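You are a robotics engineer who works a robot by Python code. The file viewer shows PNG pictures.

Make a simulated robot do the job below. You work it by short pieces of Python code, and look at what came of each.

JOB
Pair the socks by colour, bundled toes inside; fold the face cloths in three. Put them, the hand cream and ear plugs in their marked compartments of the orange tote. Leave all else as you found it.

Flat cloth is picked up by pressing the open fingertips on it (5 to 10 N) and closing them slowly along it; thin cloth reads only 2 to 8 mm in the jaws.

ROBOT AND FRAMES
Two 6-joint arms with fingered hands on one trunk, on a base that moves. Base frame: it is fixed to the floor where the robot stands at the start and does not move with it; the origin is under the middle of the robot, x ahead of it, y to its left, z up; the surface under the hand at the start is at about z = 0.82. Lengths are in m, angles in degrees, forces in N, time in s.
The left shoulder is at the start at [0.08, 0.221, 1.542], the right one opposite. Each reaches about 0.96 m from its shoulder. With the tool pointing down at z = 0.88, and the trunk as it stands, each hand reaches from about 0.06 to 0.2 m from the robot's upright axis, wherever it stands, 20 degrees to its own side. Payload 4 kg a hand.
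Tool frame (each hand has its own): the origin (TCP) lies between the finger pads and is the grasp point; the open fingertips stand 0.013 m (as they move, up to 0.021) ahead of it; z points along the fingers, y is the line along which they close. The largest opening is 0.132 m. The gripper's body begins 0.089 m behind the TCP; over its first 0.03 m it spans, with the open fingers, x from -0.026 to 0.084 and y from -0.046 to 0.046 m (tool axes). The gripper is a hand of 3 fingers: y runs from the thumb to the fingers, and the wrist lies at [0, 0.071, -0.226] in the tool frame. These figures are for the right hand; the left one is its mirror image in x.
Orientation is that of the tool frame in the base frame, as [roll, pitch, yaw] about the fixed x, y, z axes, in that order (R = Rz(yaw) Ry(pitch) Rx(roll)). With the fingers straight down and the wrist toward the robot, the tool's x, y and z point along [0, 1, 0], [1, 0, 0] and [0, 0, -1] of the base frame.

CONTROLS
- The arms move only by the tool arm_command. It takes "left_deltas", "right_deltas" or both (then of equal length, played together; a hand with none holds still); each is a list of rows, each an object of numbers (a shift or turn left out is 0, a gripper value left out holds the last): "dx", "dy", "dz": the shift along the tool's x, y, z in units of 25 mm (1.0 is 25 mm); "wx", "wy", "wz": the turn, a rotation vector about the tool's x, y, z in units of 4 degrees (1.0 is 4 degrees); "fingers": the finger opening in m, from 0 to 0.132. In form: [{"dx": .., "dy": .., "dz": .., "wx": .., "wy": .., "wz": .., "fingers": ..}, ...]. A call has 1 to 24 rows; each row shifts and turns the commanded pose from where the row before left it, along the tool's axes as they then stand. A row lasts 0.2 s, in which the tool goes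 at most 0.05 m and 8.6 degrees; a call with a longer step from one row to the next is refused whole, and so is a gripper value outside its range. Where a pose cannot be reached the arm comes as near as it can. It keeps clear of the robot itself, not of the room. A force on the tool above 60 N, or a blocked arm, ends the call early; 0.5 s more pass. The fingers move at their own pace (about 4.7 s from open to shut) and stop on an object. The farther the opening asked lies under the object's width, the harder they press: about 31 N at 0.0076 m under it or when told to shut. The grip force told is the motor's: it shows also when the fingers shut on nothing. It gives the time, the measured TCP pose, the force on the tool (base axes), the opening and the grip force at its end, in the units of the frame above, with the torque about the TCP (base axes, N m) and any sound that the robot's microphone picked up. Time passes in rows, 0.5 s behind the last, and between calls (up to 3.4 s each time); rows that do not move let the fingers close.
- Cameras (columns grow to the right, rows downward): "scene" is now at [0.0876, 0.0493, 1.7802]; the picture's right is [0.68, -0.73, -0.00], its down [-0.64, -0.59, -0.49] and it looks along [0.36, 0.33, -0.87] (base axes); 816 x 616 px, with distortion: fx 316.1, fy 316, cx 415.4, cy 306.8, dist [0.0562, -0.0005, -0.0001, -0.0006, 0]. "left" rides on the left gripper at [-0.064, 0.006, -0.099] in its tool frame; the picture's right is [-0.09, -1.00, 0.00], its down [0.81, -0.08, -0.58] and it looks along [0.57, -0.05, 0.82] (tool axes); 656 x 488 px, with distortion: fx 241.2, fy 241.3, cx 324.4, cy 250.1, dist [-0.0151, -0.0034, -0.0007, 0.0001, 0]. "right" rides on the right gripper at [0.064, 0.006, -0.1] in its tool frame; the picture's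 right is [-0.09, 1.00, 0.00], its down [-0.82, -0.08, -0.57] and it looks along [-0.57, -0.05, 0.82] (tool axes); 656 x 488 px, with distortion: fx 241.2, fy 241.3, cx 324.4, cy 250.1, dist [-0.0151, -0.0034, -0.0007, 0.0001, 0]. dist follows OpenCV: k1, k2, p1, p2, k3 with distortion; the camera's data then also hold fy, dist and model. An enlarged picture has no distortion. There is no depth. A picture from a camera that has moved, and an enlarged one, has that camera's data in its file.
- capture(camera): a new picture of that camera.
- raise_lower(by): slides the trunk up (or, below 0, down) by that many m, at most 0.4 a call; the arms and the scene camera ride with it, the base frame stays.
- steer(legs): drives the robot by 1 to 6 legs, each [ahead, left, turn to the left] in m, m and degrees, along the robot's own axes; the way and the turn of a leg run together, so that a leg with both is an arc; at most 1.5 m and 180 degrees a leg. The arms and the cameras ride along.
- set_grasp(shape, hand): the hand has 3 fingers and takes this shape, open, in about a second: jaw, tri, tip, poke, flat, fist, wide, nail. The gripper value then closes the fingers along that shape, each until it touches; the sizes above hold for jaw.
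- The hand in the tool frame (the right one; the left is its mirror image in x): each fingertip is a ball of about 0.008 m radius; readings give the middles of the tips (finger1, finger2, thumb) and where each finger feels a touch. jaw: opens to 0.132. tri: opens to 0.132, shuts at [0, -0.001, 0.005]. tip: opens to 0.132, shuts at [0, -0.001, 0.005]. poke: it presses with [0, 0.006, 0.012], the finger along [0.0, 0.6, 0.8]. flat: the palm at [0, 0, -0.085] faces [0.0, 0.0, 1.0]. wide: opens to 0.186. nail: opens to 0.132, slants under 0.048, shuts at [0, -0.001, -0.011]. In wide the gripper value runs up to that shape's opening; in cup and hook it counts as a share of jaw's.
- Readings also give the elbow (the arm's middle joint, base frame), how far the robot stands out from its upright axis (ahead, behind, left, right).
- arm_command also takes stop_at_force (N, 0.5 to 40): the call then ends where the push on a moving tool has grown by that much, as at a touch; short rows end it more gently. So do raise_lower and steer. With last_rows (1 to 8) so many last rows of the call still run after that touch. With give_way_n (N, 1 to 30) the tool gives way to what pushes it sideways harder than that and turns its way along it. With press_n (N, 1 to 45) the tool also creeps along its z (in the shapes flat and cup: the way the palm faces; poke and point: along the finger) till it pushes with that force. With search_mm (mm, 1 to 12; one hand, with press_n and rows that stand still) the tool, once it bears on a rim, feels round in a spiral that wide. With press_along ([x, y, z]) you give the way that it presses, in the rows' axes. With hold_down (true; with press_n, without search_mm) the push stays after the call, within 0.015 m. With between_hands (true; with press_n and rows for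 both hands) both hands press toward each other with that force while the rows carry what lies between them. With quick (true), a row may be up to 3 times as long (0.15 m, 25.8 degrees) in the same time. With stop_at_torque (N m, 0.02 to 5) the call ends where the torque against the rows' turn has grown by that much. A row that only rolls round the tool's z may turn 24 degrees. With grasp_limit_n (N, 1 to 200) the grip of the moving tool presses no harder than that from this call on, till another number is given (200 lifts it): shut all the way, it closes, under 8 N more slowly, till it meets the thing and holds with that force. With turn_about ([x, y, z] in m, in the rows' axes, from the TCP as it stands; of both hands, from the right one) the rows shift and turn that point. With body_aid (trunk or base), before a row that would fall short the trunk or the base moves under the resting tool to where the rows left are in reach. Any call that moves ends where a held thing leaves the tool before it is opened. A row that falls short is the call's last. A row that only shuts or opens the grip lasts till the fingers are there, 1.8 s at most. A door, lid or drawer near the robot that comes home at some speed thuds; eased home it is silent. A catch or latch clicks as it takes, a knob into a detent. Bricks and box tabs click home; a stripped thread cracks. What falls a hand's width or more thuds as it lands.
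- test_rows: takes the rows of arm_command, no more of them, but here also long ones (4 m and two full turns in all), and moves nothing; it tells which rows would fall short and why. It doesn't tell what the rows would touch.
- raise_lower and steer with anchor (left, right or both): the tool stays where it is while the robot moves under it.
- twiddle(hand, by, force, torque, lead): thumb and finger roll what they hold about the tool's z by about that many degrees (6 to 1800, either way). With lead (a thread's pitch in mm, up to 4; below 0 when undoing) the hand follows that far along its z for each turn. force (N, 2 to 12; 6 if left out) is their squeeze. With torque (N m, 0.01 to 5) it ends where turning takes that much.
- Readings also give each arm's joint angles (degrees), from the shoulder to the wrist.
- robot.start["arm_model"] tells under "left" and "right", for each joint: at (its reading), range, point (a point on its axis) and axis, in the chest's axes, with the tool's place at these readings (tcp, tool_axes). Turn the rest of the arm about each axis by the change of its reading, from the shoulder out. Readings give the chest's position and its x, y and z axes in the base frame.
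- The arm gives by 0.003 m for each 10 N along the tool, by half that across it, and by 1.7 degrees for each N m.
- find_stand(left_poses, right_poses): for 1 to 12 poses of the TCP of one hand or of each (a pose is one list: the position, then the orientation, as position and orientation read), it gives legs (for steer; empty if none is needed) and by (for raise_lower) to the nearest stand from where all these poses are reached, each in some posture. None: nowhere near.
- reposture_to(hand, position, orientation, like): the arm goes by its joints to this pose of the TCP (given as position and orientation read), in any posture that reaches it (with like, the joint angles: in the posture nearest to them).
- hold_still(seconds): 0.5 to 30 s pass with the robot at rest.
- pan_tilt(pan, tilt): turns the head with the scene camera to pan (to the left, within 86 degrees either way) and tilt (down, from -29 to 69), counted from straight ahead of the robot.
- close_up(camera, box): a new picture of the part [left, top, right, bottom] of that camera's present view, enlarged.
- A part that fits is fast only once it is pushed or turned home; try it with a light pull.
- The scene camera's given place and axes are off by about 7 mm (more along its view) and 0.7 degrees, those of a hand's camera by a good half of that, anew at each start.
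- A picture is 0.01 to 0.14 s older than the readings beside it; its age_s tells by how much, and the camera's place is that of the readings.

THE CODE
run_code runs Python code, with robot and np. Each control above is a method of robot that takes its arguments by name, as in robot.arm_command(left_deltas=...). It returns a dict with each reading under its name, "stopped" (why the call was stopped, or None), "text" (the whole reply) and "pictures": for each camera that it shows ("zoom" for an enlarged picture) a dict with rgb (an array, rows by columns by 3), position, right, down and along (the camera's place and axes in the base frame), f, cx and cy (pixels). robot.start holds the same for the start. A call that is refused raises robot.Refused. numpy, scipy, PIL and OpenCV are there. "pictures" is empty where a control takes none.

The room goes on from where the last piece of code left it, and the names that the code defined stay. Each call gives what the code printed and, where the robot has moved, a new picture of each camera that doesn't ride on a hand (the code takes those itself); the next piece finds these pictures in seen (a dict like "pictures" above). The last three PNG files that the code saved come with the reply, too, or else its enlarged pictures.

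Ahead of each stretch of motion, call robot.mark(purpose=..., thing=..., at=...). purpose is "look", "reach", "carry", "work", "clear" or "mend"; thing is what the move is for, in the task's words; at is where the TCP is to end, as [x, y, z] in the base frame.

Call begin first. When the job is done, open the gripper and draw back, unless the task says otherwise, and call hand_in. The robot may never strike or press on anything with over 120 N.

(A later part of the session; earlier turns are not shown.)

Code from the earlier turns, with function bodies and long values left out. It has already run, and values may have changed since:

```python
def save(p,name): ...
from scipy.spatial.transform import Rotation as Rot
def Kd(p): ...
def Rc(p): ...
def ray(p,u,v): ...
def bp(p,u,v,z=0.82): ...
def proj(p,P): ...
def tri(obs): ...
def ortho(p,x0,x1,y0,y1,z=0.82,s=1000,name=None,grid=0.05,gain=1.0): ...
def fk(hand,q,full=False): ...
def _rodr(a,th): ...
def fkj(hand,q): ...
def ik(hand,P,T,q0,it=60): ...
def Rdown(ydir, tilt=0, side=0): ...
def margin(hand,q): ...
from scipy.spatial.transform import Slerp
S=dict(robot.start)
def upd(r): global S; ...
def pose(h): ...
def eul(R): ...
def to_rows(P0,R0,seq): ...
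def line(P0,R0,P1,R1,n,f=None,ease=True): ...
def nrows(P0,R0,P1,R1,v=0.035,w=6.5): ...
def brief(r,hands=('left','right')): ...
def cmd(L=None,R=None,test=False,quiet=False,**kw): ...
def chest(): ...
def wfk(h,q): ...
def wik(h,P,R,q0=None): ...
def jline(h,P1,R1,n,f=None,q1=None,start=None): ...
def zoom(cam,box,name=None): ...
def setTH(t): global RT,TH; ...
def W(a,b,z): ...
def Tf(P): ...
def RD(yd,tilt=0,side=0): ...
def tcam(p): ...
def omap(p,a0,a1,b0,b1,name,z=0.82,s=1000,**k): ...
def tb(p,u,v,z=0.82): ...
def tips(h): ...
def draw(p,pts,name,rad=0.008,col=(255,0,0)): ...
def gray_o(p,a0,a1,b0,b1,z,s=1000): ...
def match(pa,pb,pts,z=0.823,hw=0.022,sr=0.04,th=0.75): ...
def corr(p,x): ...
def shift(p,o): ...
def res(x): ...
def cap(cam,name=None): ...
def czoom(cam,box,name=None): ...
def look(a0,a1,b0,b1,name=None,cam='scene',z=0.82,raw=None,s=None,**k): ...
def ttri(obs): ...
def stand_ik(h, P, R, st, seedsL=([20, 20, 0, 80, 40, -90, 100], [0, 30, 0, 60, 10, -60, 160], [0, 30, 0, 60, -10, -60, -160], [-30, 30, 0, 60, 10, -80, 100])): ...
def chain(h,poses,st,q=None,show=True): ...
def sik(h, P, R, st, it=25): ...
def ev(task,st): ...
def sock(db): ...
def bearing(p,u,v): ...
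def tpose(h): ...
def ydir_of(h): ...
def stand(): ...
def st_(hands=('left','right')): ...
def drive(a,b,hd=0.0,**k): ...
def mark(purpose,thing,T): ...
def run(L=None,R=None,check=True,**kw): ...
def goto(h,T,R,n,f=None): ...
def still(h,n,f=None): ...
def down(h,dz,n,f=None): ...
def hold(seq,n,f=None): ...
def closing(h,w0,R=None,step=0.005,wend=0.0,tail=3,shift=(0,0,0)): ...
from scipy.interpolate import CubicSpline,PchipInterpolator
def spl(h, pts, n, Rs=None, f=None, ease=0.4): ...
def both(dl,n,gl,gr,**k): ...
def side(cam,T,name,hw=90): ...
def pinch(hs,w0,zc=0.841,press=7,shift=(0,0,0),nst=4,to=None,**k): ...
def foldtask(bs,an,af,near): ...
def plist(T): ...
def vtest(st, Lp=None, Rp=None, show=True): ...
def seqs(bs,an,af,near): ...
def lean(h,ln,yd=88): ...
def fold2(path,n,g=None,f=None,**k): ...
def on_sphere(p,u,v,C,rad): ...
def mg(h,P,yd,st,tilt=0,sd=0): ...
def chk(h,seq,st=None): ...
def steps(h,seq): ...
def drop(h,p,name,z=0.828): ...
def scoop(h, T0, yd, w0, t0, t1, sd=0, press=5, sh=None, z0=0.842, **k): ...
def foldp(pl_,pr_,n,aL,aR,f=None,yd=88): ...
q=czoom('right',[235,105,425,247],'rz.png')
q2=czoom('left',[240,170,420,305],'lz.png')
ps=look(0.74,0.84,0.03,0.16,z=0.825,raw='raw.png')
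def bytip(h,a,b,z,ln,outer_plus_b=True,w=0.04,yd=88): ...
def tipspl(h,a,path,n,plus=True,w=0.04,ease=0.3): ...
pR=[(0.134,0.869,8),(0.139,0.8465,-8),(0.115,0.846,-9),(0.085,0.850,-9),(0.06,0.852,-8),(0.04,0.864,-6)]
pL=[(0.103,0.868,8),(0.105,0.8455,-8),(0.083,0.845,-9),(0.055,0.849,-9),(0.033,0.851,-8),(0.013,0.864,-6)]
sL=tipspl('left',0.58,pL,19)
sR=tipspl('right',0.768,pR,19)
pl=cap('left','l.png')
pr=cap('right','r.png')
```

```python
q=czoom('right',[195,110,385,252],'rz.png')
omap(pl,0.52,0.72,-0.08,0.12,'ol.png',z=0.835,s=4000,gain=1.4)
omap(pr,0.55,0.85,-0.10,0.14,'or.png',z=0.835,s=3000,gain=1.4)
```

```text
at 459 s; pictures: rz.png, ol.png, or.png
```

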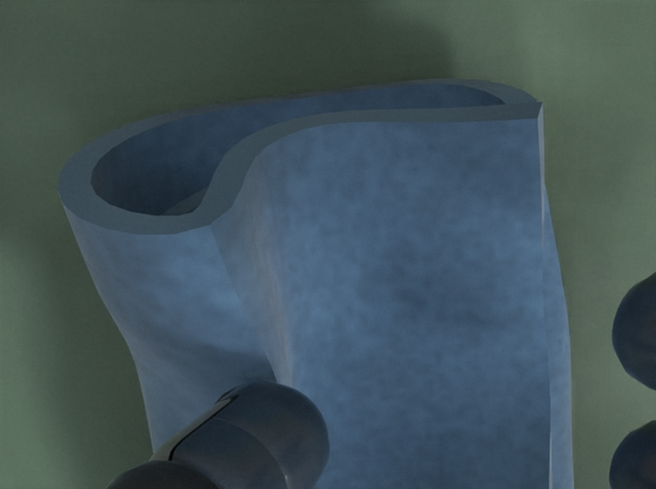

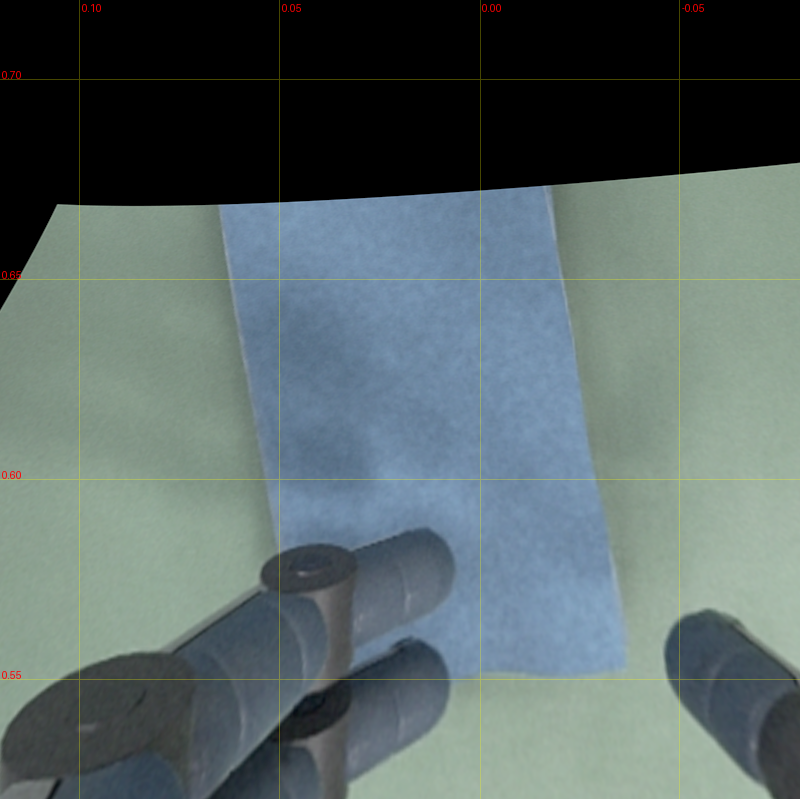

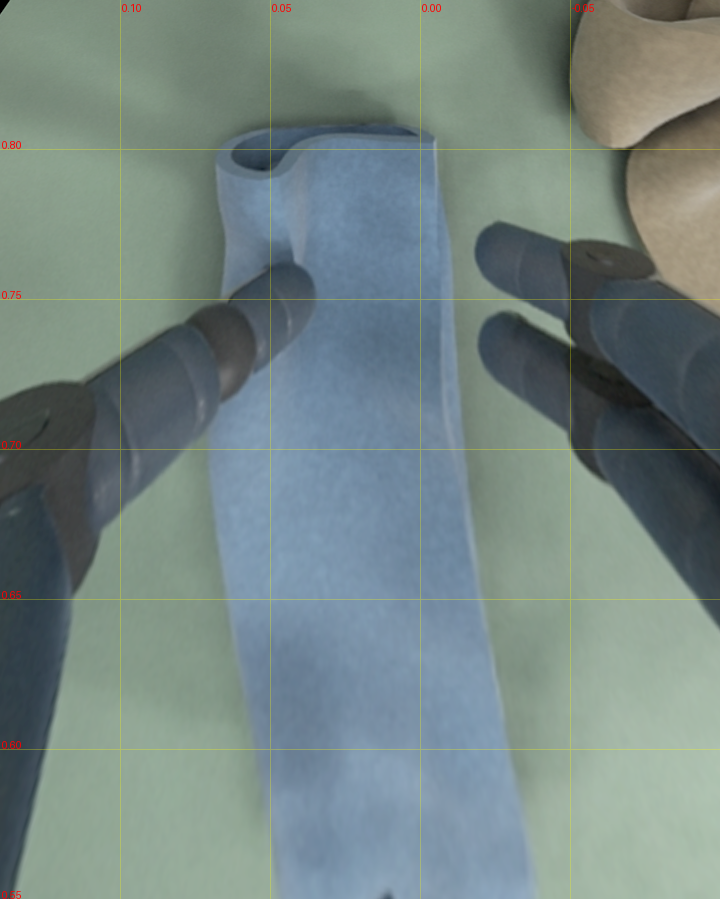

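```python
st=stand()
for P,yd in [((0.583,0.01,0.835),99),((0.62,0.02,0.93),99),((0.66,0.06,1.03),104),((0.69,0.18,1.10),120),((0.71,0.33,1.13),145),((0.72,0.47,1.13),168),((0.73,0.59,1.10),183),((0.73,0.60,1.03),183),((0.73,0.52,0.95),183),((0.73,0.445,0.875),183)]:
    print(P,yd,[(tl,sd,mg('left',P,yd,st,tl,sd)) for tl in(0,-10) for sd in(0,-12,12)])
```

```text
(0.583, 0.01, 0.835) 99 [(0, 0, 39), (0, -12, 29), (0, 12, 43), (-10, 0, 54), (-10, -12, 45), (-10, 12, 57)]
(0.62, 0.02, 0.93) 99 [(0, 0, 36), (0, -12, 32), (0, 12, 36), (-10, 0, 45), (-10, -12, 42), (-10, 12, 46)]
(0.66, 0.06, 1.03) 104 [(0, 0, 31), (0, -12, 28), (0, 12, 27), (-10, 0, 30), (-10, -12, 26), (-10, 12, 33)]
(0.69, 0.18, 1.1) 120 [(0, 0, 18), (0, -12, 14), (0, 12, 15), (-10, 0, 16), (-10, -12, 12), (-10, 12, 22)]
(0.71, 0.33, 1.13) 145 [(0, 0, 14), (0, -12, 10), (0, 12, 11), (-10, 0, 11), (-10, -12, 7), (-10, 12, 18)]
(0.72, 0.47, 1.13) 168 [(0, 0, 19), (0, -12, 15), (0, 12, 14), (-10, 0, 17), (-10, -12, 12), (-10, 12, 21)]
(0.73, 0.59, 1.1) 183 [(0, 0, 23), (0, -12, 26), (0, 12, 20), (-10, 0, 28), (-10, -12, 26), (-10, 12, 25)]
(0.73, 0.6, 1.03) 183 [(0, 0, 29), (0, -12, 30), (0, 12, 28), (-10, 0, 35), (-10, -12, 35), (-10, 12, 34)]
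(0.73, 0.52, 0.95) 183 [(0, 0, 25), (0, -12, 21), (0, 12, 27), (-10, 0, 33), (-10, -12, 27), (-10, 12, 36)]
(0.73, 0.445, 0.875) 183 [(0, 0, 17), (0, -12, 5), (0, 12, 25), (-10, 0, 27), (-10, -12, 7), (-10, 12, 37)]
at 459 s; pictures: none, as the robot has not moved
```

```python
mark('reach','blue face cloth (folded strip)',(0.588,0.011,0.8345))
sL=spl('left',[(0.584,0.004,0.876),(0.588,0.011,0.866)],12,Rs=RD(99,0),f=0.112)
sR=spl('right',[(0.772,0.0,0.92),(0.80,-0.11,0.985)],12,Rs=RD(-100,0,4),f=0.04)
print(chk('left',sL),chk('right',sR))
r=run(sL,sR,grasp_limit_n=200)
pl=cap('left');drop('left',pl,'l.png');pr=cap('right','r.png')
p=look(0.48,0.88,-0.1,0.32,name='o.png',z=0.83,gain=1.3)
```

```text
[51, 50, 49, 47, 45, 44, 42, 41, 39, 38, 37, 36] [34, 32, 31, 30, 28, 27, 25, 24, 23, 21, 21, 20]
t: 462.0 | left joints allow a turn about the tool's z of: [110.0, -20.0] | right joints allow a turn about the tool's z of: [70.0, -30.0] | stops so far: 1
left T [0.5885 0.0107 0.8661] yd 98.9 z [-0. -0. -1.] F [-0.5 -0.5 -0.7] w 0.1118 g 0.0 q [-47.5, -7.3, 0.0, 91.4, 26.9, -52.2, 135.8]
right T [ 0.8008 -0.1098  0.9848] yd -99.9 z [ 0.06 -0.01 -1.  ] F [ 0.4  0.3 -0.5] w 0.0398 g 0.1 q [7.7, 6.2, 0.0, 96.6, 39.8, -95.4, 97.4]
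at 462 s; pictures: scene, l.png, r.png, o.png
```

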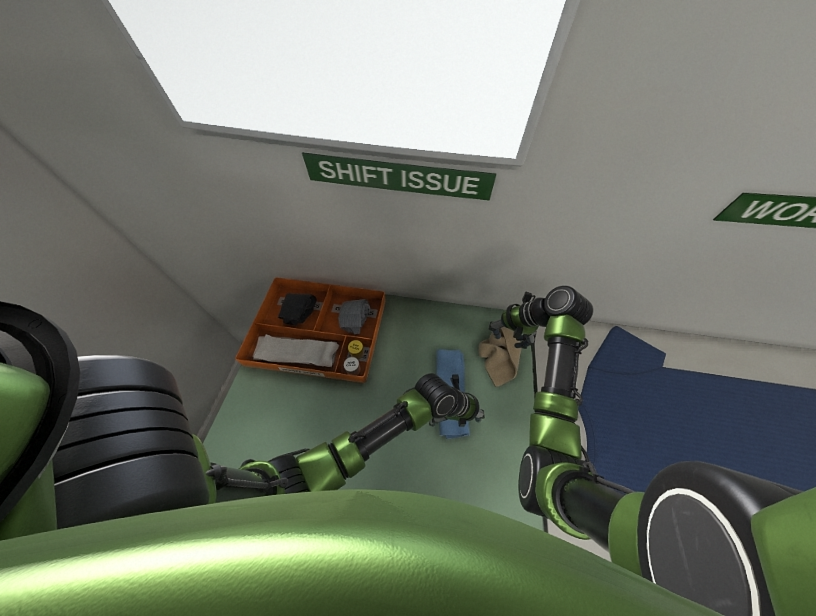

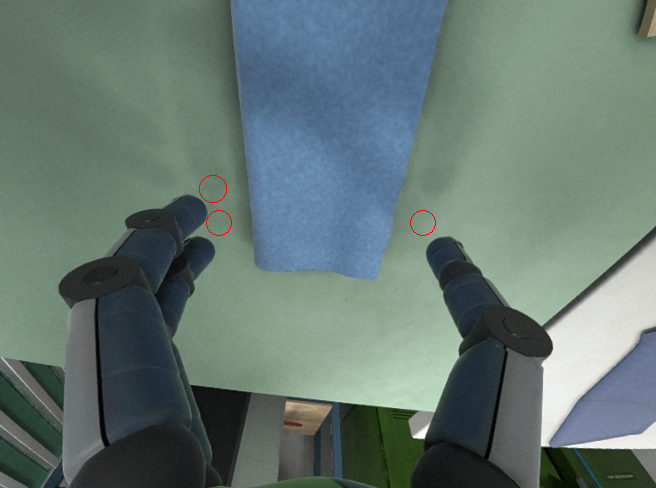

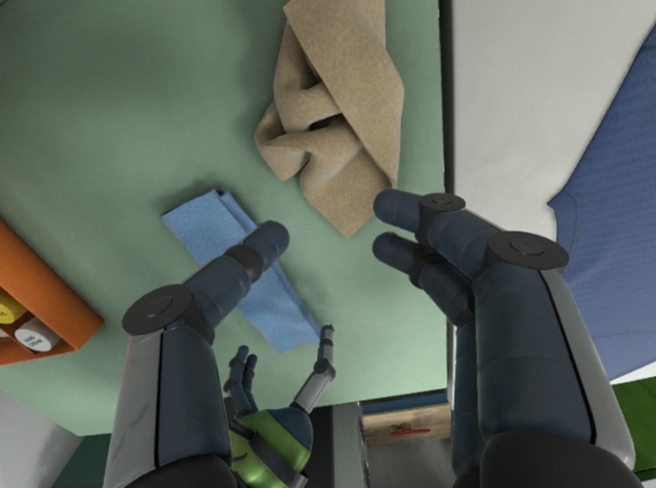

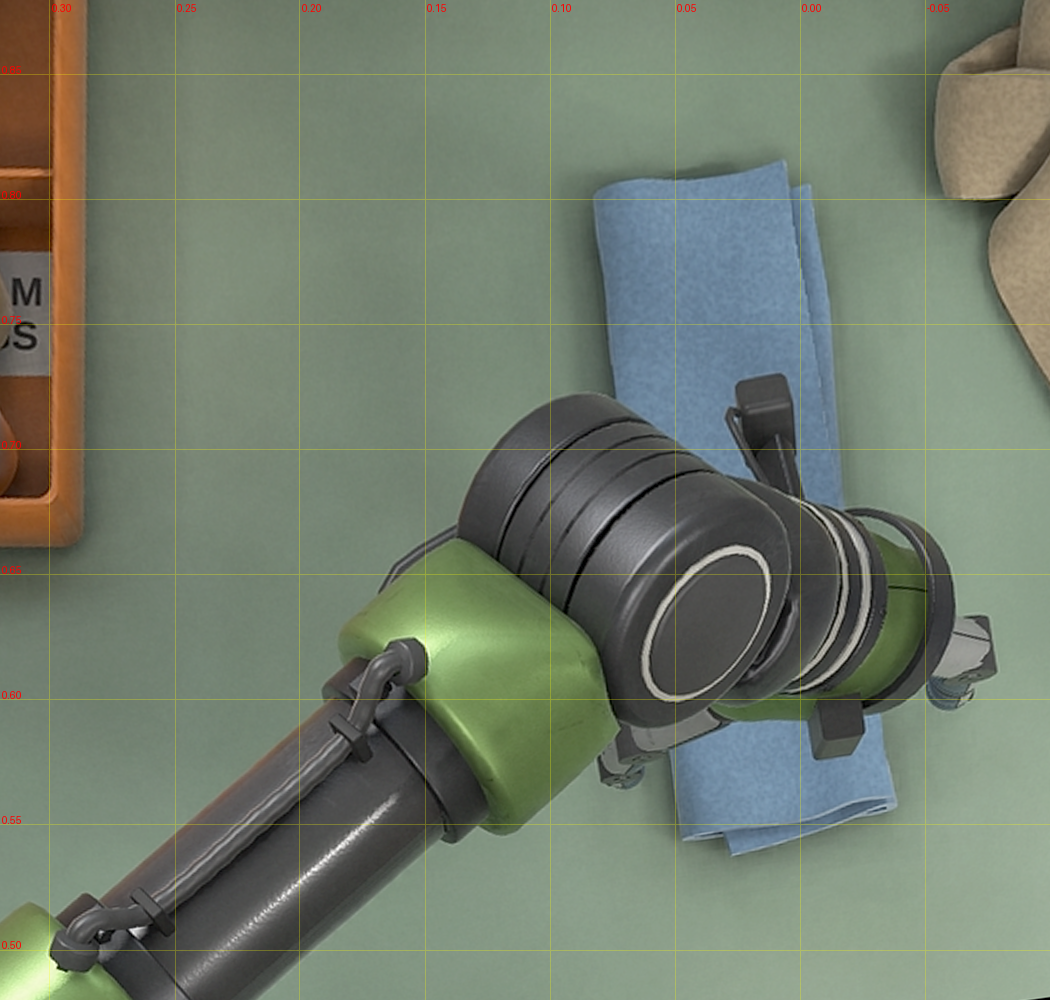

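```python
mark('reach','blue face cloth (folded strip)',(0.588,0.011,0.8345))
s=spl('left',[(0.588,0.0115,0.8345)],5,f=0.112)
P,R,_=s[-1]
s+=[(P,R,0.0)]*3
r=run(s,None,grasp_limit_n=12)
pl=cap('left','l.png')
```

```text
t: 468.2 | left_mean force: [-0.91, 0.09, 3.09] | right_mean force: [0.17, 0.56, -0.4] | left joints allow a turn about the tool's z of: [320.0, -20.0] | stops so far: 1
left T [0.5881 0.0123 0.8361] yd 98.9 z [ 0. -0. -1.] F [-0.8  0.3  3.4] w 0.013 g 12.2 q [-47.4, -6.2, 0.0, 85.2, 29.0, -47.6, 132.5]
at 468 s; pictures: scene, l.png
```

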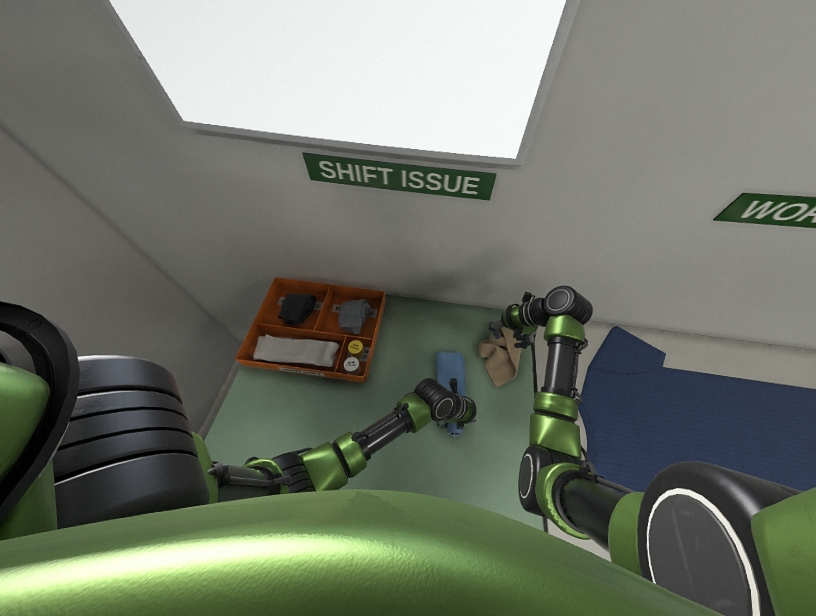

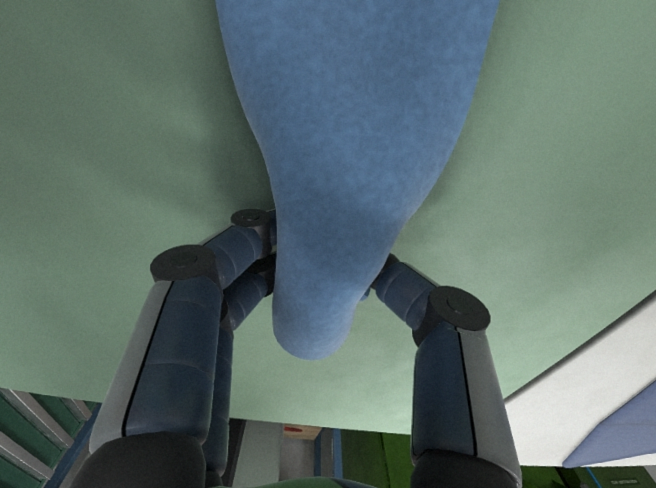

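```python
mark('carry','blue face cloth',(0.728,0.56,1.09))
s=spl('left',[(0.598,0.014,0.88),(0.635,0.028,0.98),(0.67,0.085,1.08),(0.682,0.2,1.135),(0.70,0.36,1.145),(0.72,0.49,1.13),(0.728,0.555,1.10)],30,
      Rs=[RD(99),RD(100),RD(107),RD(122),RD(148),RD(172),RD(182,-2)],ease=0.6)
print(chk('left',s),steps('left',s))
r=run(s[:10],None)
pl=cap('left','l0.png')
if S['left_width']>0.004:
    r=run(s[10:],None)
pl=cap('left','l.png')
p=look(0.62,0.86,0.38,0.74,z=0.87,raw='raw.png')
```

```text
[39, 38, 37, 36, 35, 34, 34, 32, 31, 29, 27, 24, 20, 16, 13, 12, 11, 10, 10, 11, 12, 13, 15, 17, 19, 20, 22, 22, 22, 22] (np.float64(0.035), np.float64(5.3))
t: 470.8 | left joints allow a turn about the tool's z of: [60.0, -20.0] | stops so far: 1
left T [0.6566 0.0542 1.0419] yd 103.9 z [-0.  0. -1.] F [-0.5 -0.5 -1.4] w 0.012 g 12.0 q [-35.3, -3.0, 0.0, 116.8, 25.0, -82.4, 142.9]
t: 476.8 | left joints allow a turn about the tool's z of: [50.0, -20.0] | stops so far: 1
left T [0.7265 0.5552 1.1001] yd -177.9 z [ 0.04  0.   -1.  ] F [-0.8 -1.  -0.9] w 0.0114 g 11.7 q [38.3, 3.7, 0.0, 119.2, 23.5, -87.0, 150.2]
at 477 s; pictures: scene, l0.png, l.png, raw.png
```

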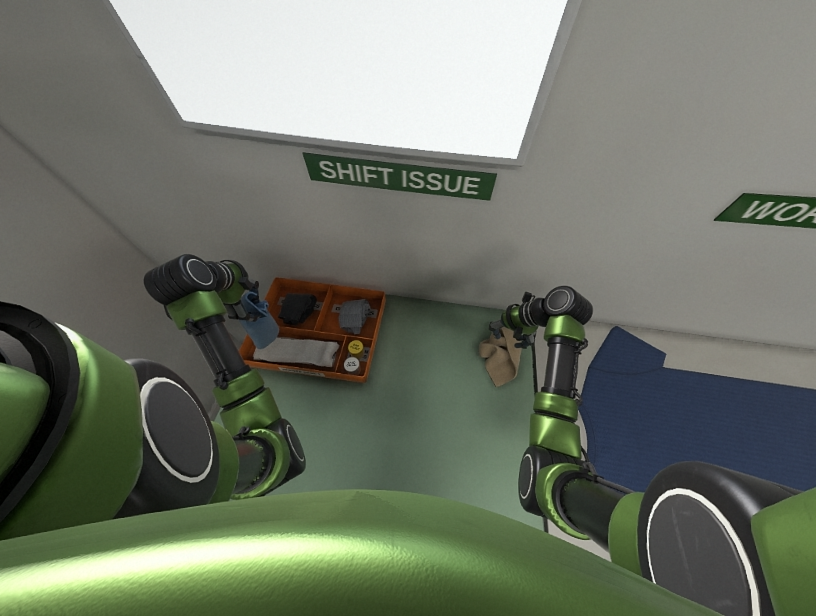

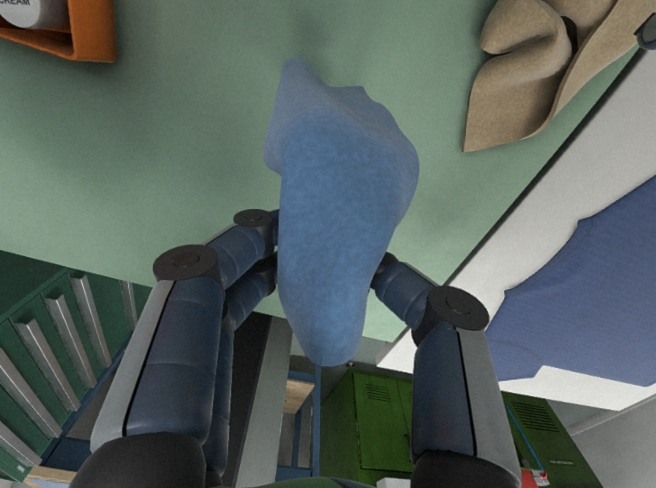

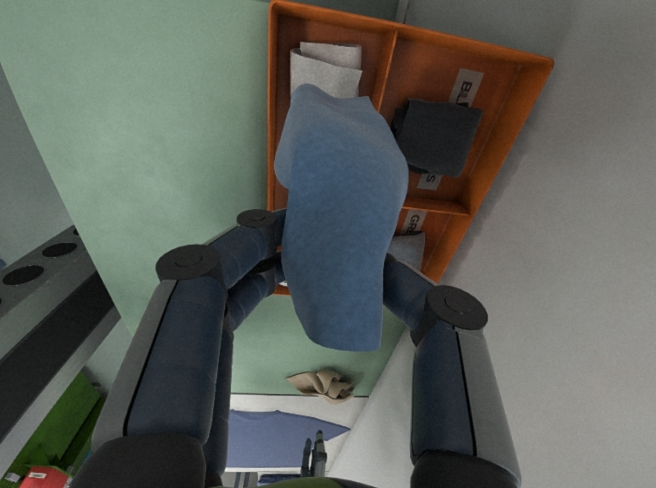

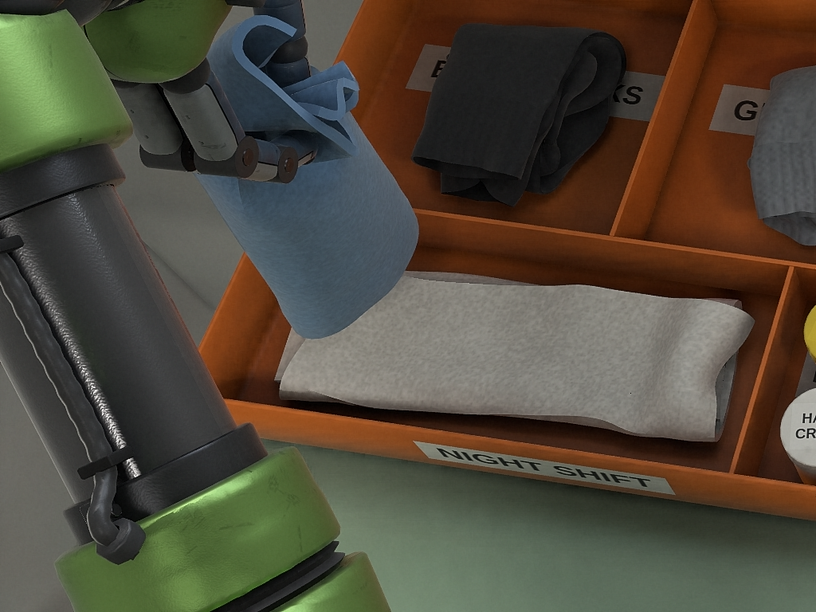

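```python
q=czoom('left',[250,60,430,195],'lz.png')
ps=czoom('scene',[215,275,300,360],'raw.png')
print(ttri([(pl,297,92),(p,300,333)]),ttri([(pl,370,98),(p,418,235)]))
for z in (0.89,0.905,0.92): print(z,tb(p,300,333,z).round(3),tb(p,418,235,z).round(3),tb(p,380,290,z).round(3),'|',tb(pl,300,86,z).round(3),tb(pl,370,98,z).round(3))
```

```text
(array([0.699 , 0.6116, 0.9073]), array([0.0015, 0.0015])) (array([0.7928, 0.6119, 0.8325]), array([0.0026, 0.0026]))
0.89 [0.704 0.622 0.89 ] [0.77  0.581 0.89 ] [0.735 0.589 0.89 ] | [0.702 0.616 0.89 ] [0.778 0.615 0.89 ]
0.905 [0.699 0.614 0.905] [0.763 0.573 0.905] [0.729 0.581 0.905] | [0.703 0.616 0.905] [0.775 0.615 0.905]
0.92 [0.693 0.605 0.92 ] [0.757 0.565 0.92 ] [0.723 0.573 0.92 ] | [0.703 0.617 0.92 ] [0.772 0.616 0.92 ]
at 477 s; pictures: lz.png, raw.png
```

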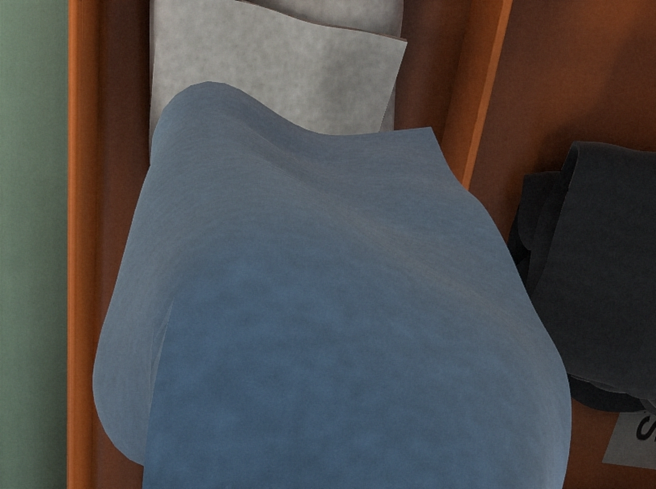

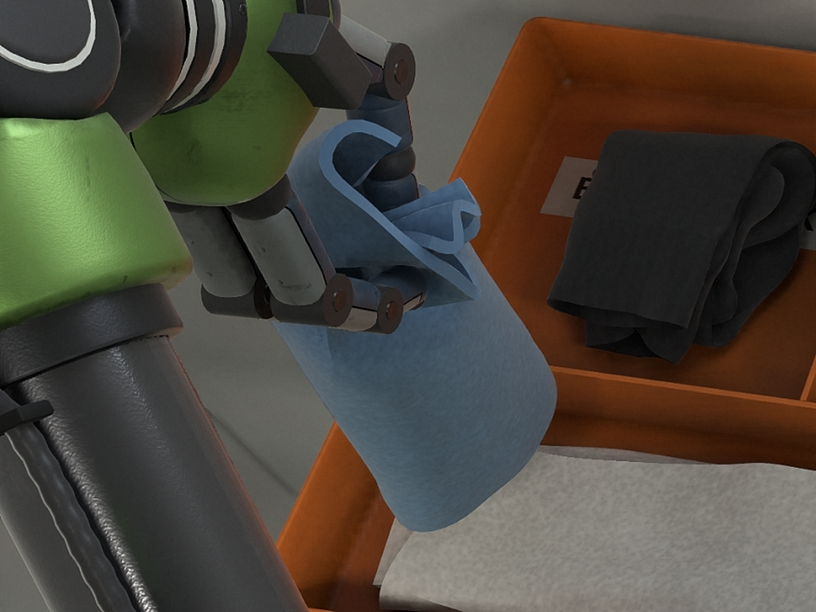

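```python
mark('carry','blue face cloth',(0.731,0.452,0.88))
s=spl('left',[(0.726,0.592,1.078),(0.725,0.601,1.048),(0.726,0.578,1.008),(0.729,0.512,0.932),(0.731,0.456,0.882)],20,
      Rs=[RD(181,-2),RD(180,-2),RD(180,-2),RD(180,-2,2),RD(180,-2,4)],ease=0.4)
print(chk('left',s),steps('left',s))
r=run(s[:9],None)
p=look(0.62,0.86,0.38,0.74,z=0.87,raw='raw0.png');pl=cap('left','l0.png')
```

```text
[23, 25, 27, 29, 31, 32, 33, 33, 33, 33, 32, 32, 32, 31, 31, 30, 29, 29, 28, 27] (np.float64(0.018), np.float64(0.5))
t: 479.3 | left joints allow a turn about the tool's z of: [70.0, -20.0] | stops so far: 1
left T [0.7261 0.572  0.9993] yd -179.7 z [ 0.04  0.   -1.  ] F [-0.2 -1.  -1.1] w 0.0114 g 12.3 q [40.5, 0.7, 0.0, 105.0, 27.0, -73.0, 139.3]
at 479 s; pictures: scene, raw0.png, l0.png
```

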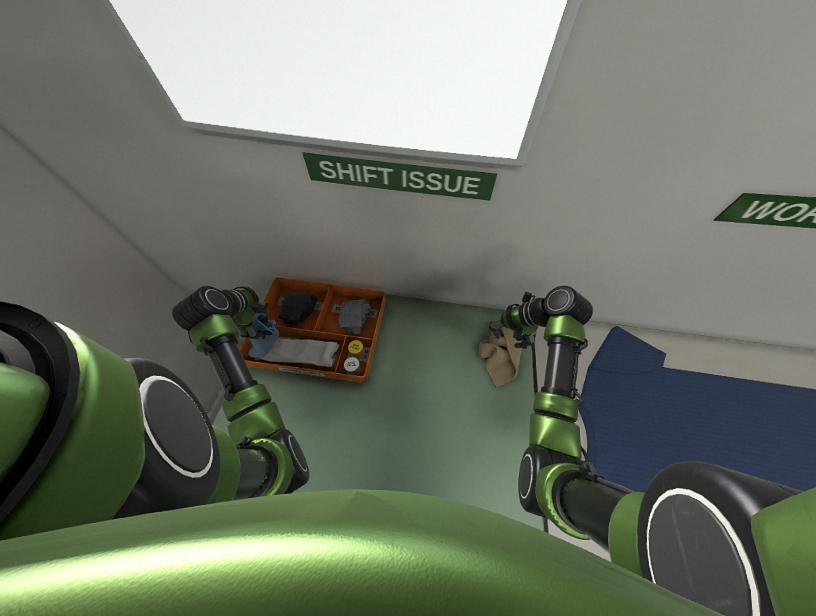

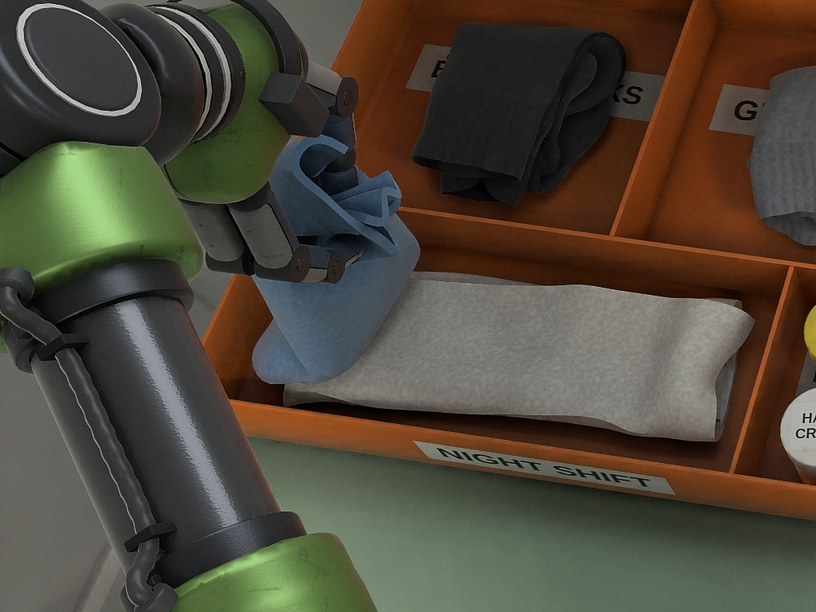

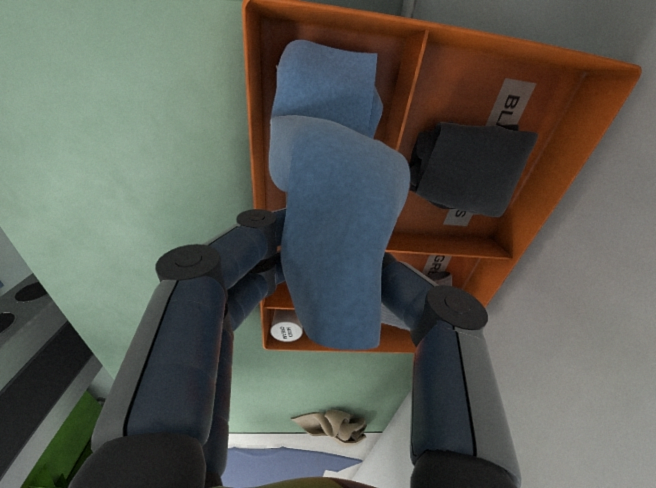

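```python
r=run(s[9:],None)
pl=cap('left','l.png')
p=look(0.64,0.84,0.33,0.70,name='o.png',z=0.845,raw='raw.png')
```

```text
t: 482.1 | left joints allow a turn about the tool's z of: [110.0, -10.0] | stops so far: 1
left T [0.7312 0.4552 0.8828] yd 179.9 z [ 0.03 -0.07 -1.  ] F [-0.4 -1.2 -0.9] w 0.0114 g 12.1 q [26.6, -7.0, 0.0, 93.5, 26.5, -51.9, 144.7]
at 482 s; pictures: scene, l.png, raw.png, o.png
```

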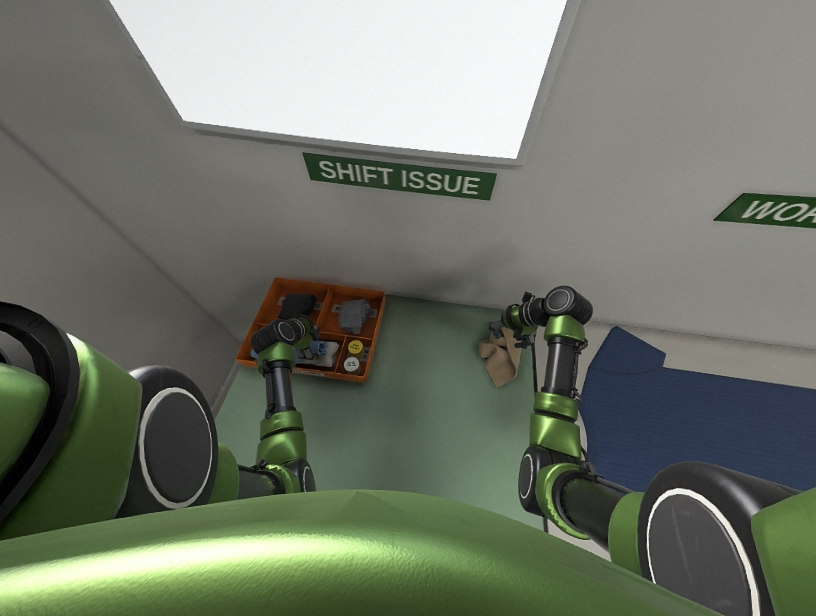

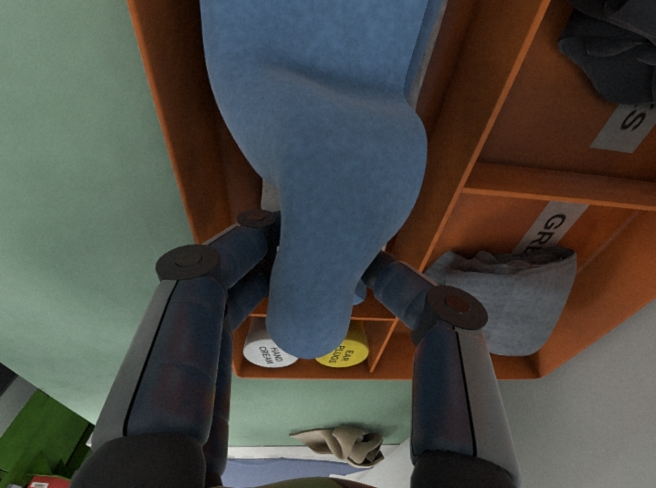

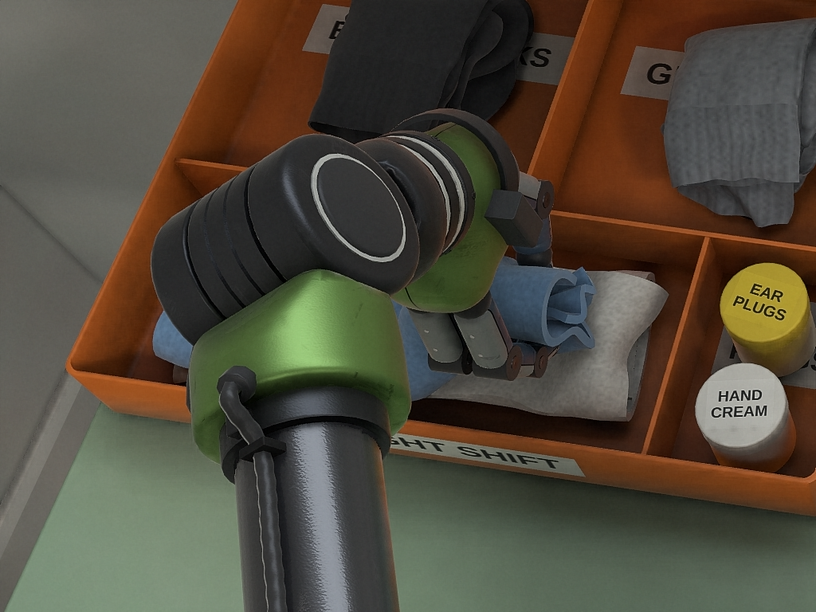

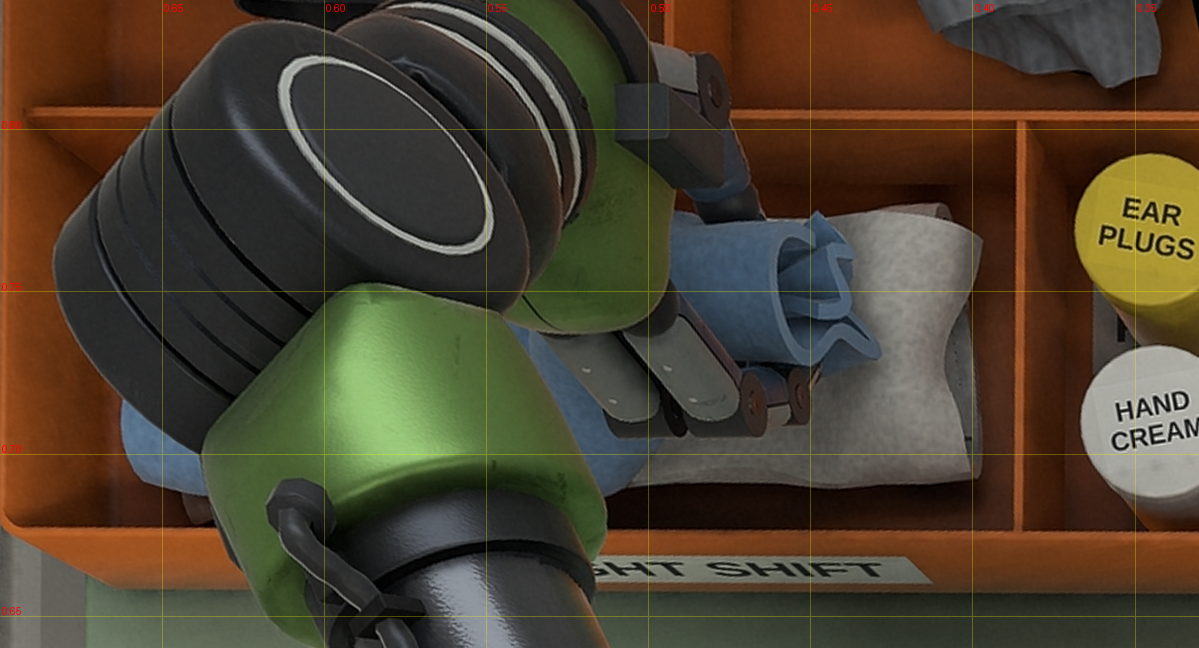

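```python
mark('carry','blue face cloth',(0.733,0.438,0.868))
s=spl('left',[(0.733,0.438,0.869)],4,Rs=RD(180,-3,4))
r=run(s,None)
mark('clear','blue face cloth',(0.733,0.43,0.93))
s=spl('left',[(0.733,0.438,0.872),(0.733,0.436,0.884)],11,f=0.082)
s+=line(s[-1][0],s[-1][1],W(0.73,0.42,0.935),RD(172,-2,3),4,0.082)
print(chk('left',s))
r=run(s,None,grasp_limit_n=200)
pl=cap('left','l.png')
p=look(0.64,0.84,0.33,0.70,name='o.png',z=0.85,raw='raw.png')
```

```text
t: 483.3 | left joints allow a turn about the tool's z of: [120.0, -10.0] | stops so far: 1
left T [0.7323 0.4382 0.8688] yd 179.8 z [ 0.05 -0.07 -1.  ] F [-0.4 -1.  -0.9] w 0.0114 g 12.2 q [23.9, -7.9, 0.0, 91.9, 26.1, -47.8, 145.7]
[26, 26, 26, 26, 25, 25, 25, 25, 25, 24, 24, 25, 25, 26, 27]
t: 487.5 | left joints allow a turn about the tool's z of: [90.0, -20.0] | stops so far: 1
left T [0.7298 0.4204 0.9351] yd 172.1 z [ 0.03 -0.06 -1.  ] F [-0.4 -0.7 -1.2] w 0.0822 g 0.1 q [22.3, -9.5, 0.0, 104.6, 25.7, -60.6, 145.2]
at 487 s; pictures: scene, l.png, raw.png, o.png
```

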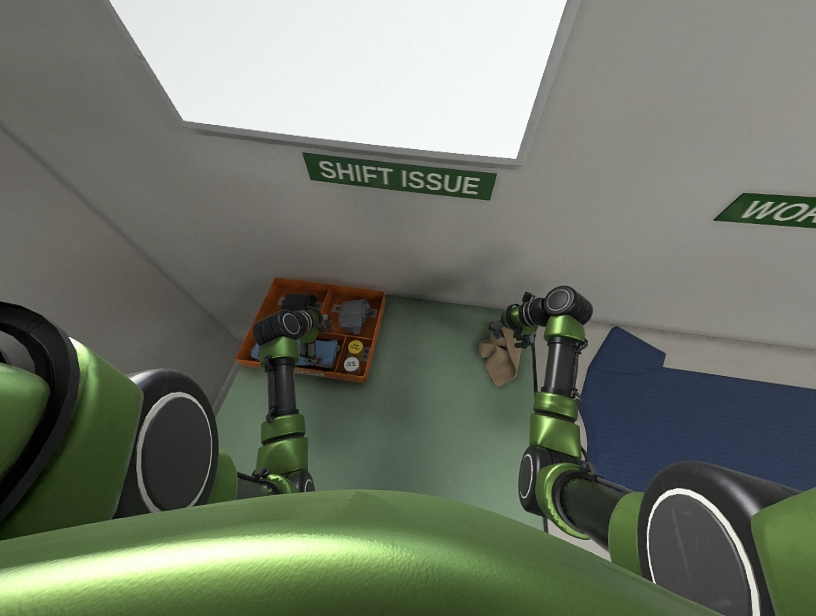

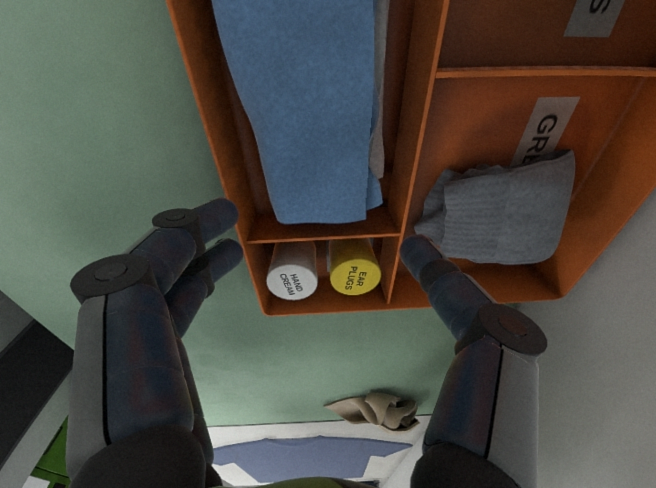

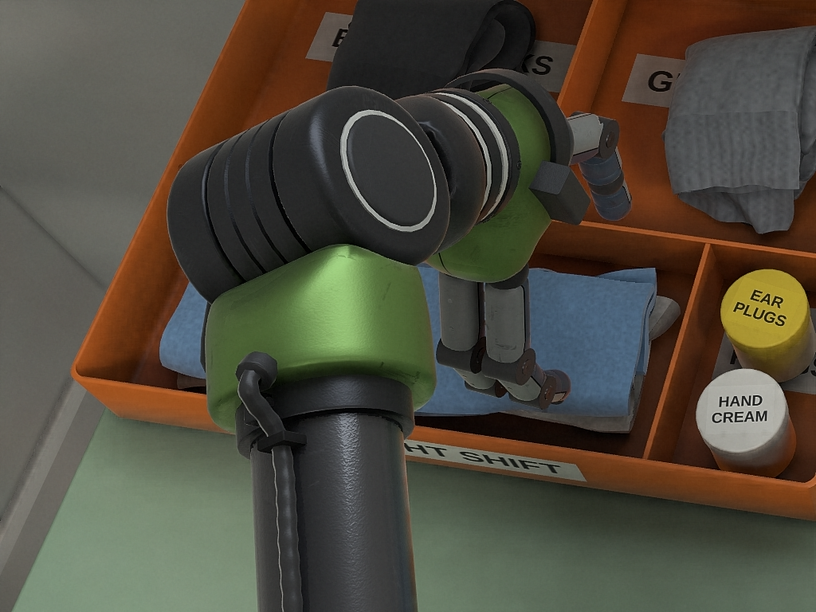

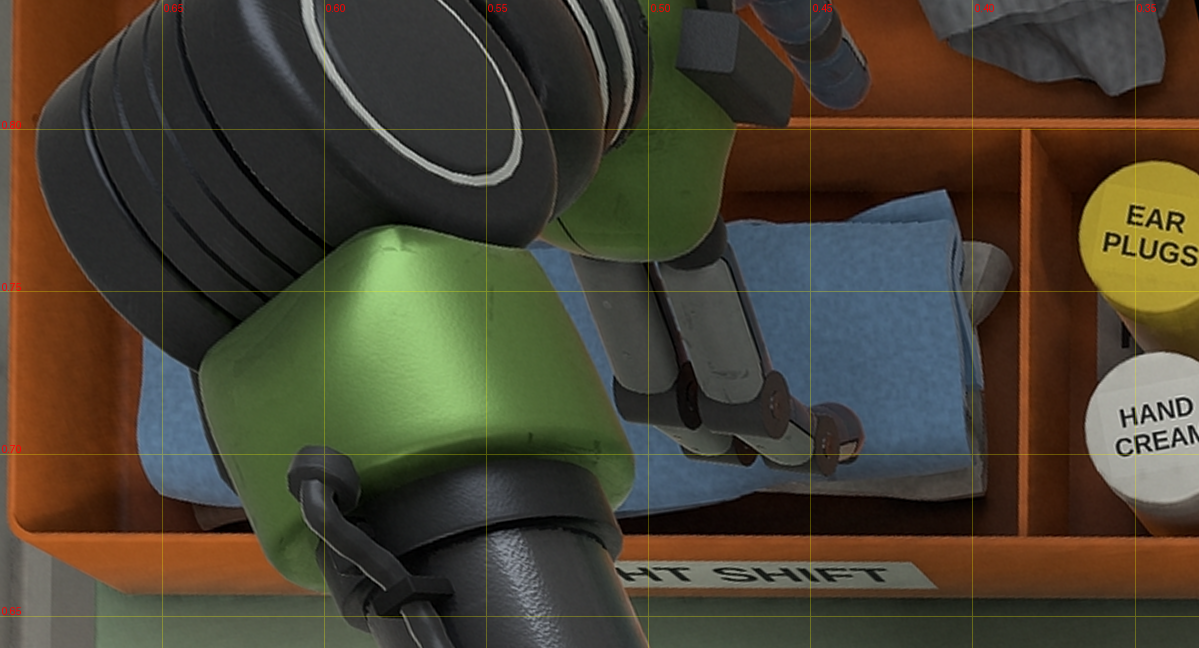

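```python
ps=look(0.68,0.98,-0.23,-0.02,z=0.83,raw='raw.png')
pr=cap('right')
q=czoom('right',[200,0,480,245],'rz.png')
omap(q,0.68,0.98,-0.23,-0.02,'or.png',z=0.823,s=3000,gain=1.2)
```

```text
at 487 s; pictures: raw.png, rz.png, or.png
```

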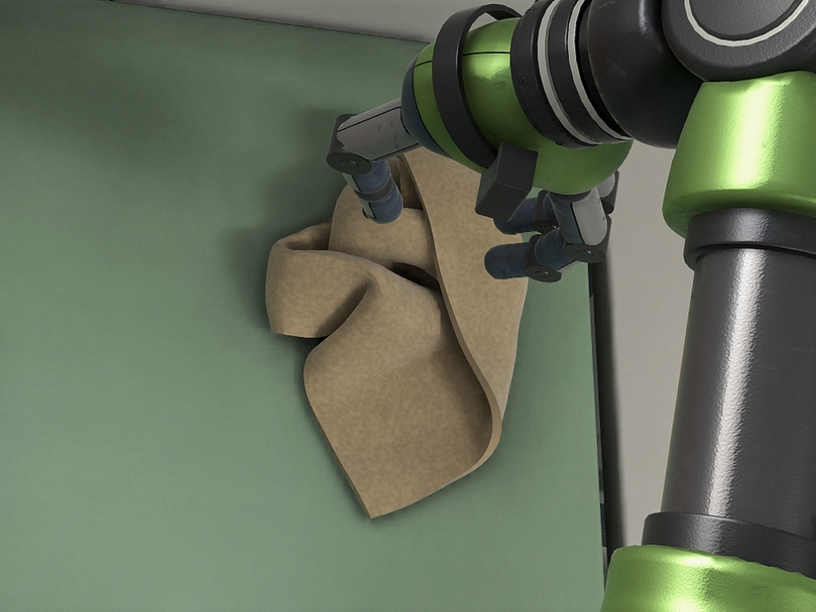

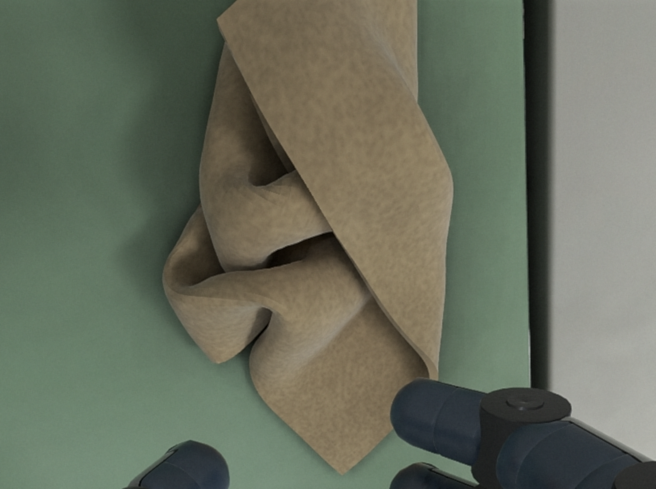

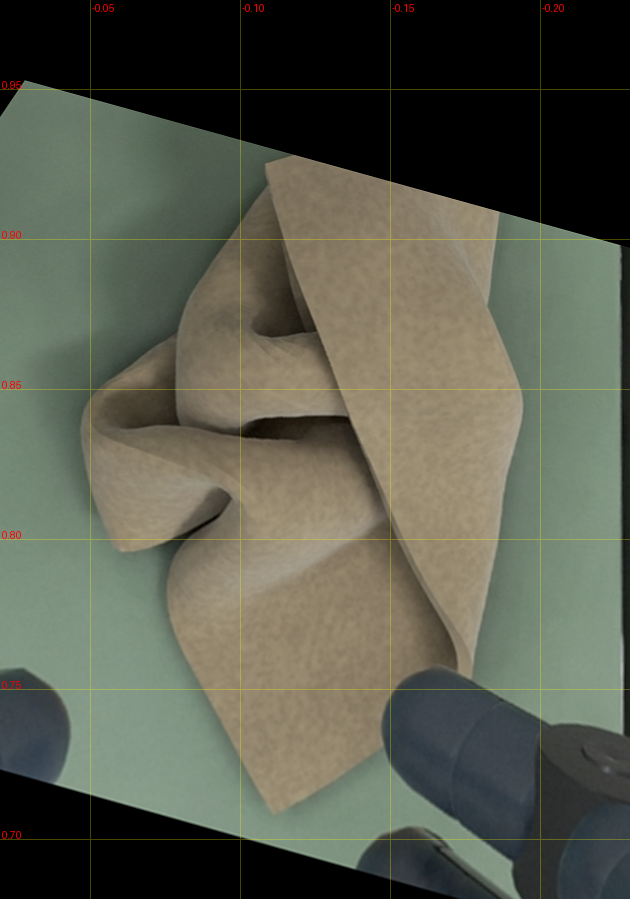

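```python
ql=czoom('left',[315,365,435,455],'lz.png')
print('T2',ttri([(q,217,20),(ps,404,152)]) )
print('edge mid',ttri([(q,333,232),(ps,441,288)]))
print('lobe A top',ttri([(q,256,184),(ps,365,213)]))
print('lobe B',ttri([(q,268,308),(ps,371,285)]))
print('lobe corner',ttri([(q,218,363),(ps,272,332)]))
print('T1',ttri([(q,341,475),(ps,371,519)]))
X=[W(0.913,-0.112,0.867),W(0.709,-0.111,0.823),W(0.88,-0.12,0.867),W(0.9,-0.1,0.82)]
draw(ql,X,'lz2.png',rad=0.003)
```

```text
T2 (array([ 0.91  , -0.1158,  0.8569]), array([0.0079, 0.0079]))
edge mid (array([ 0.8393, -0.141 ,  0.8335]), array([0.0054, 0.0054]))
lobe A top (array([ 0.8692, -0.1055,  0.8438]), array([0.0026, 0.0026]))
lobe B (array([ 0.8211, -0.1012,  0.8617]), array([0.0018, 0.0018]))
lobe corner (array([ 0.7991, -0.0604,  0.8308]), array([0.0023, 0.0023]))
T1 (array([ 0.7095, -0.1115,  0.8254]), array([0.0006, 0.0006]))
at 487 s; pictures: lz.png, lz2.png
```

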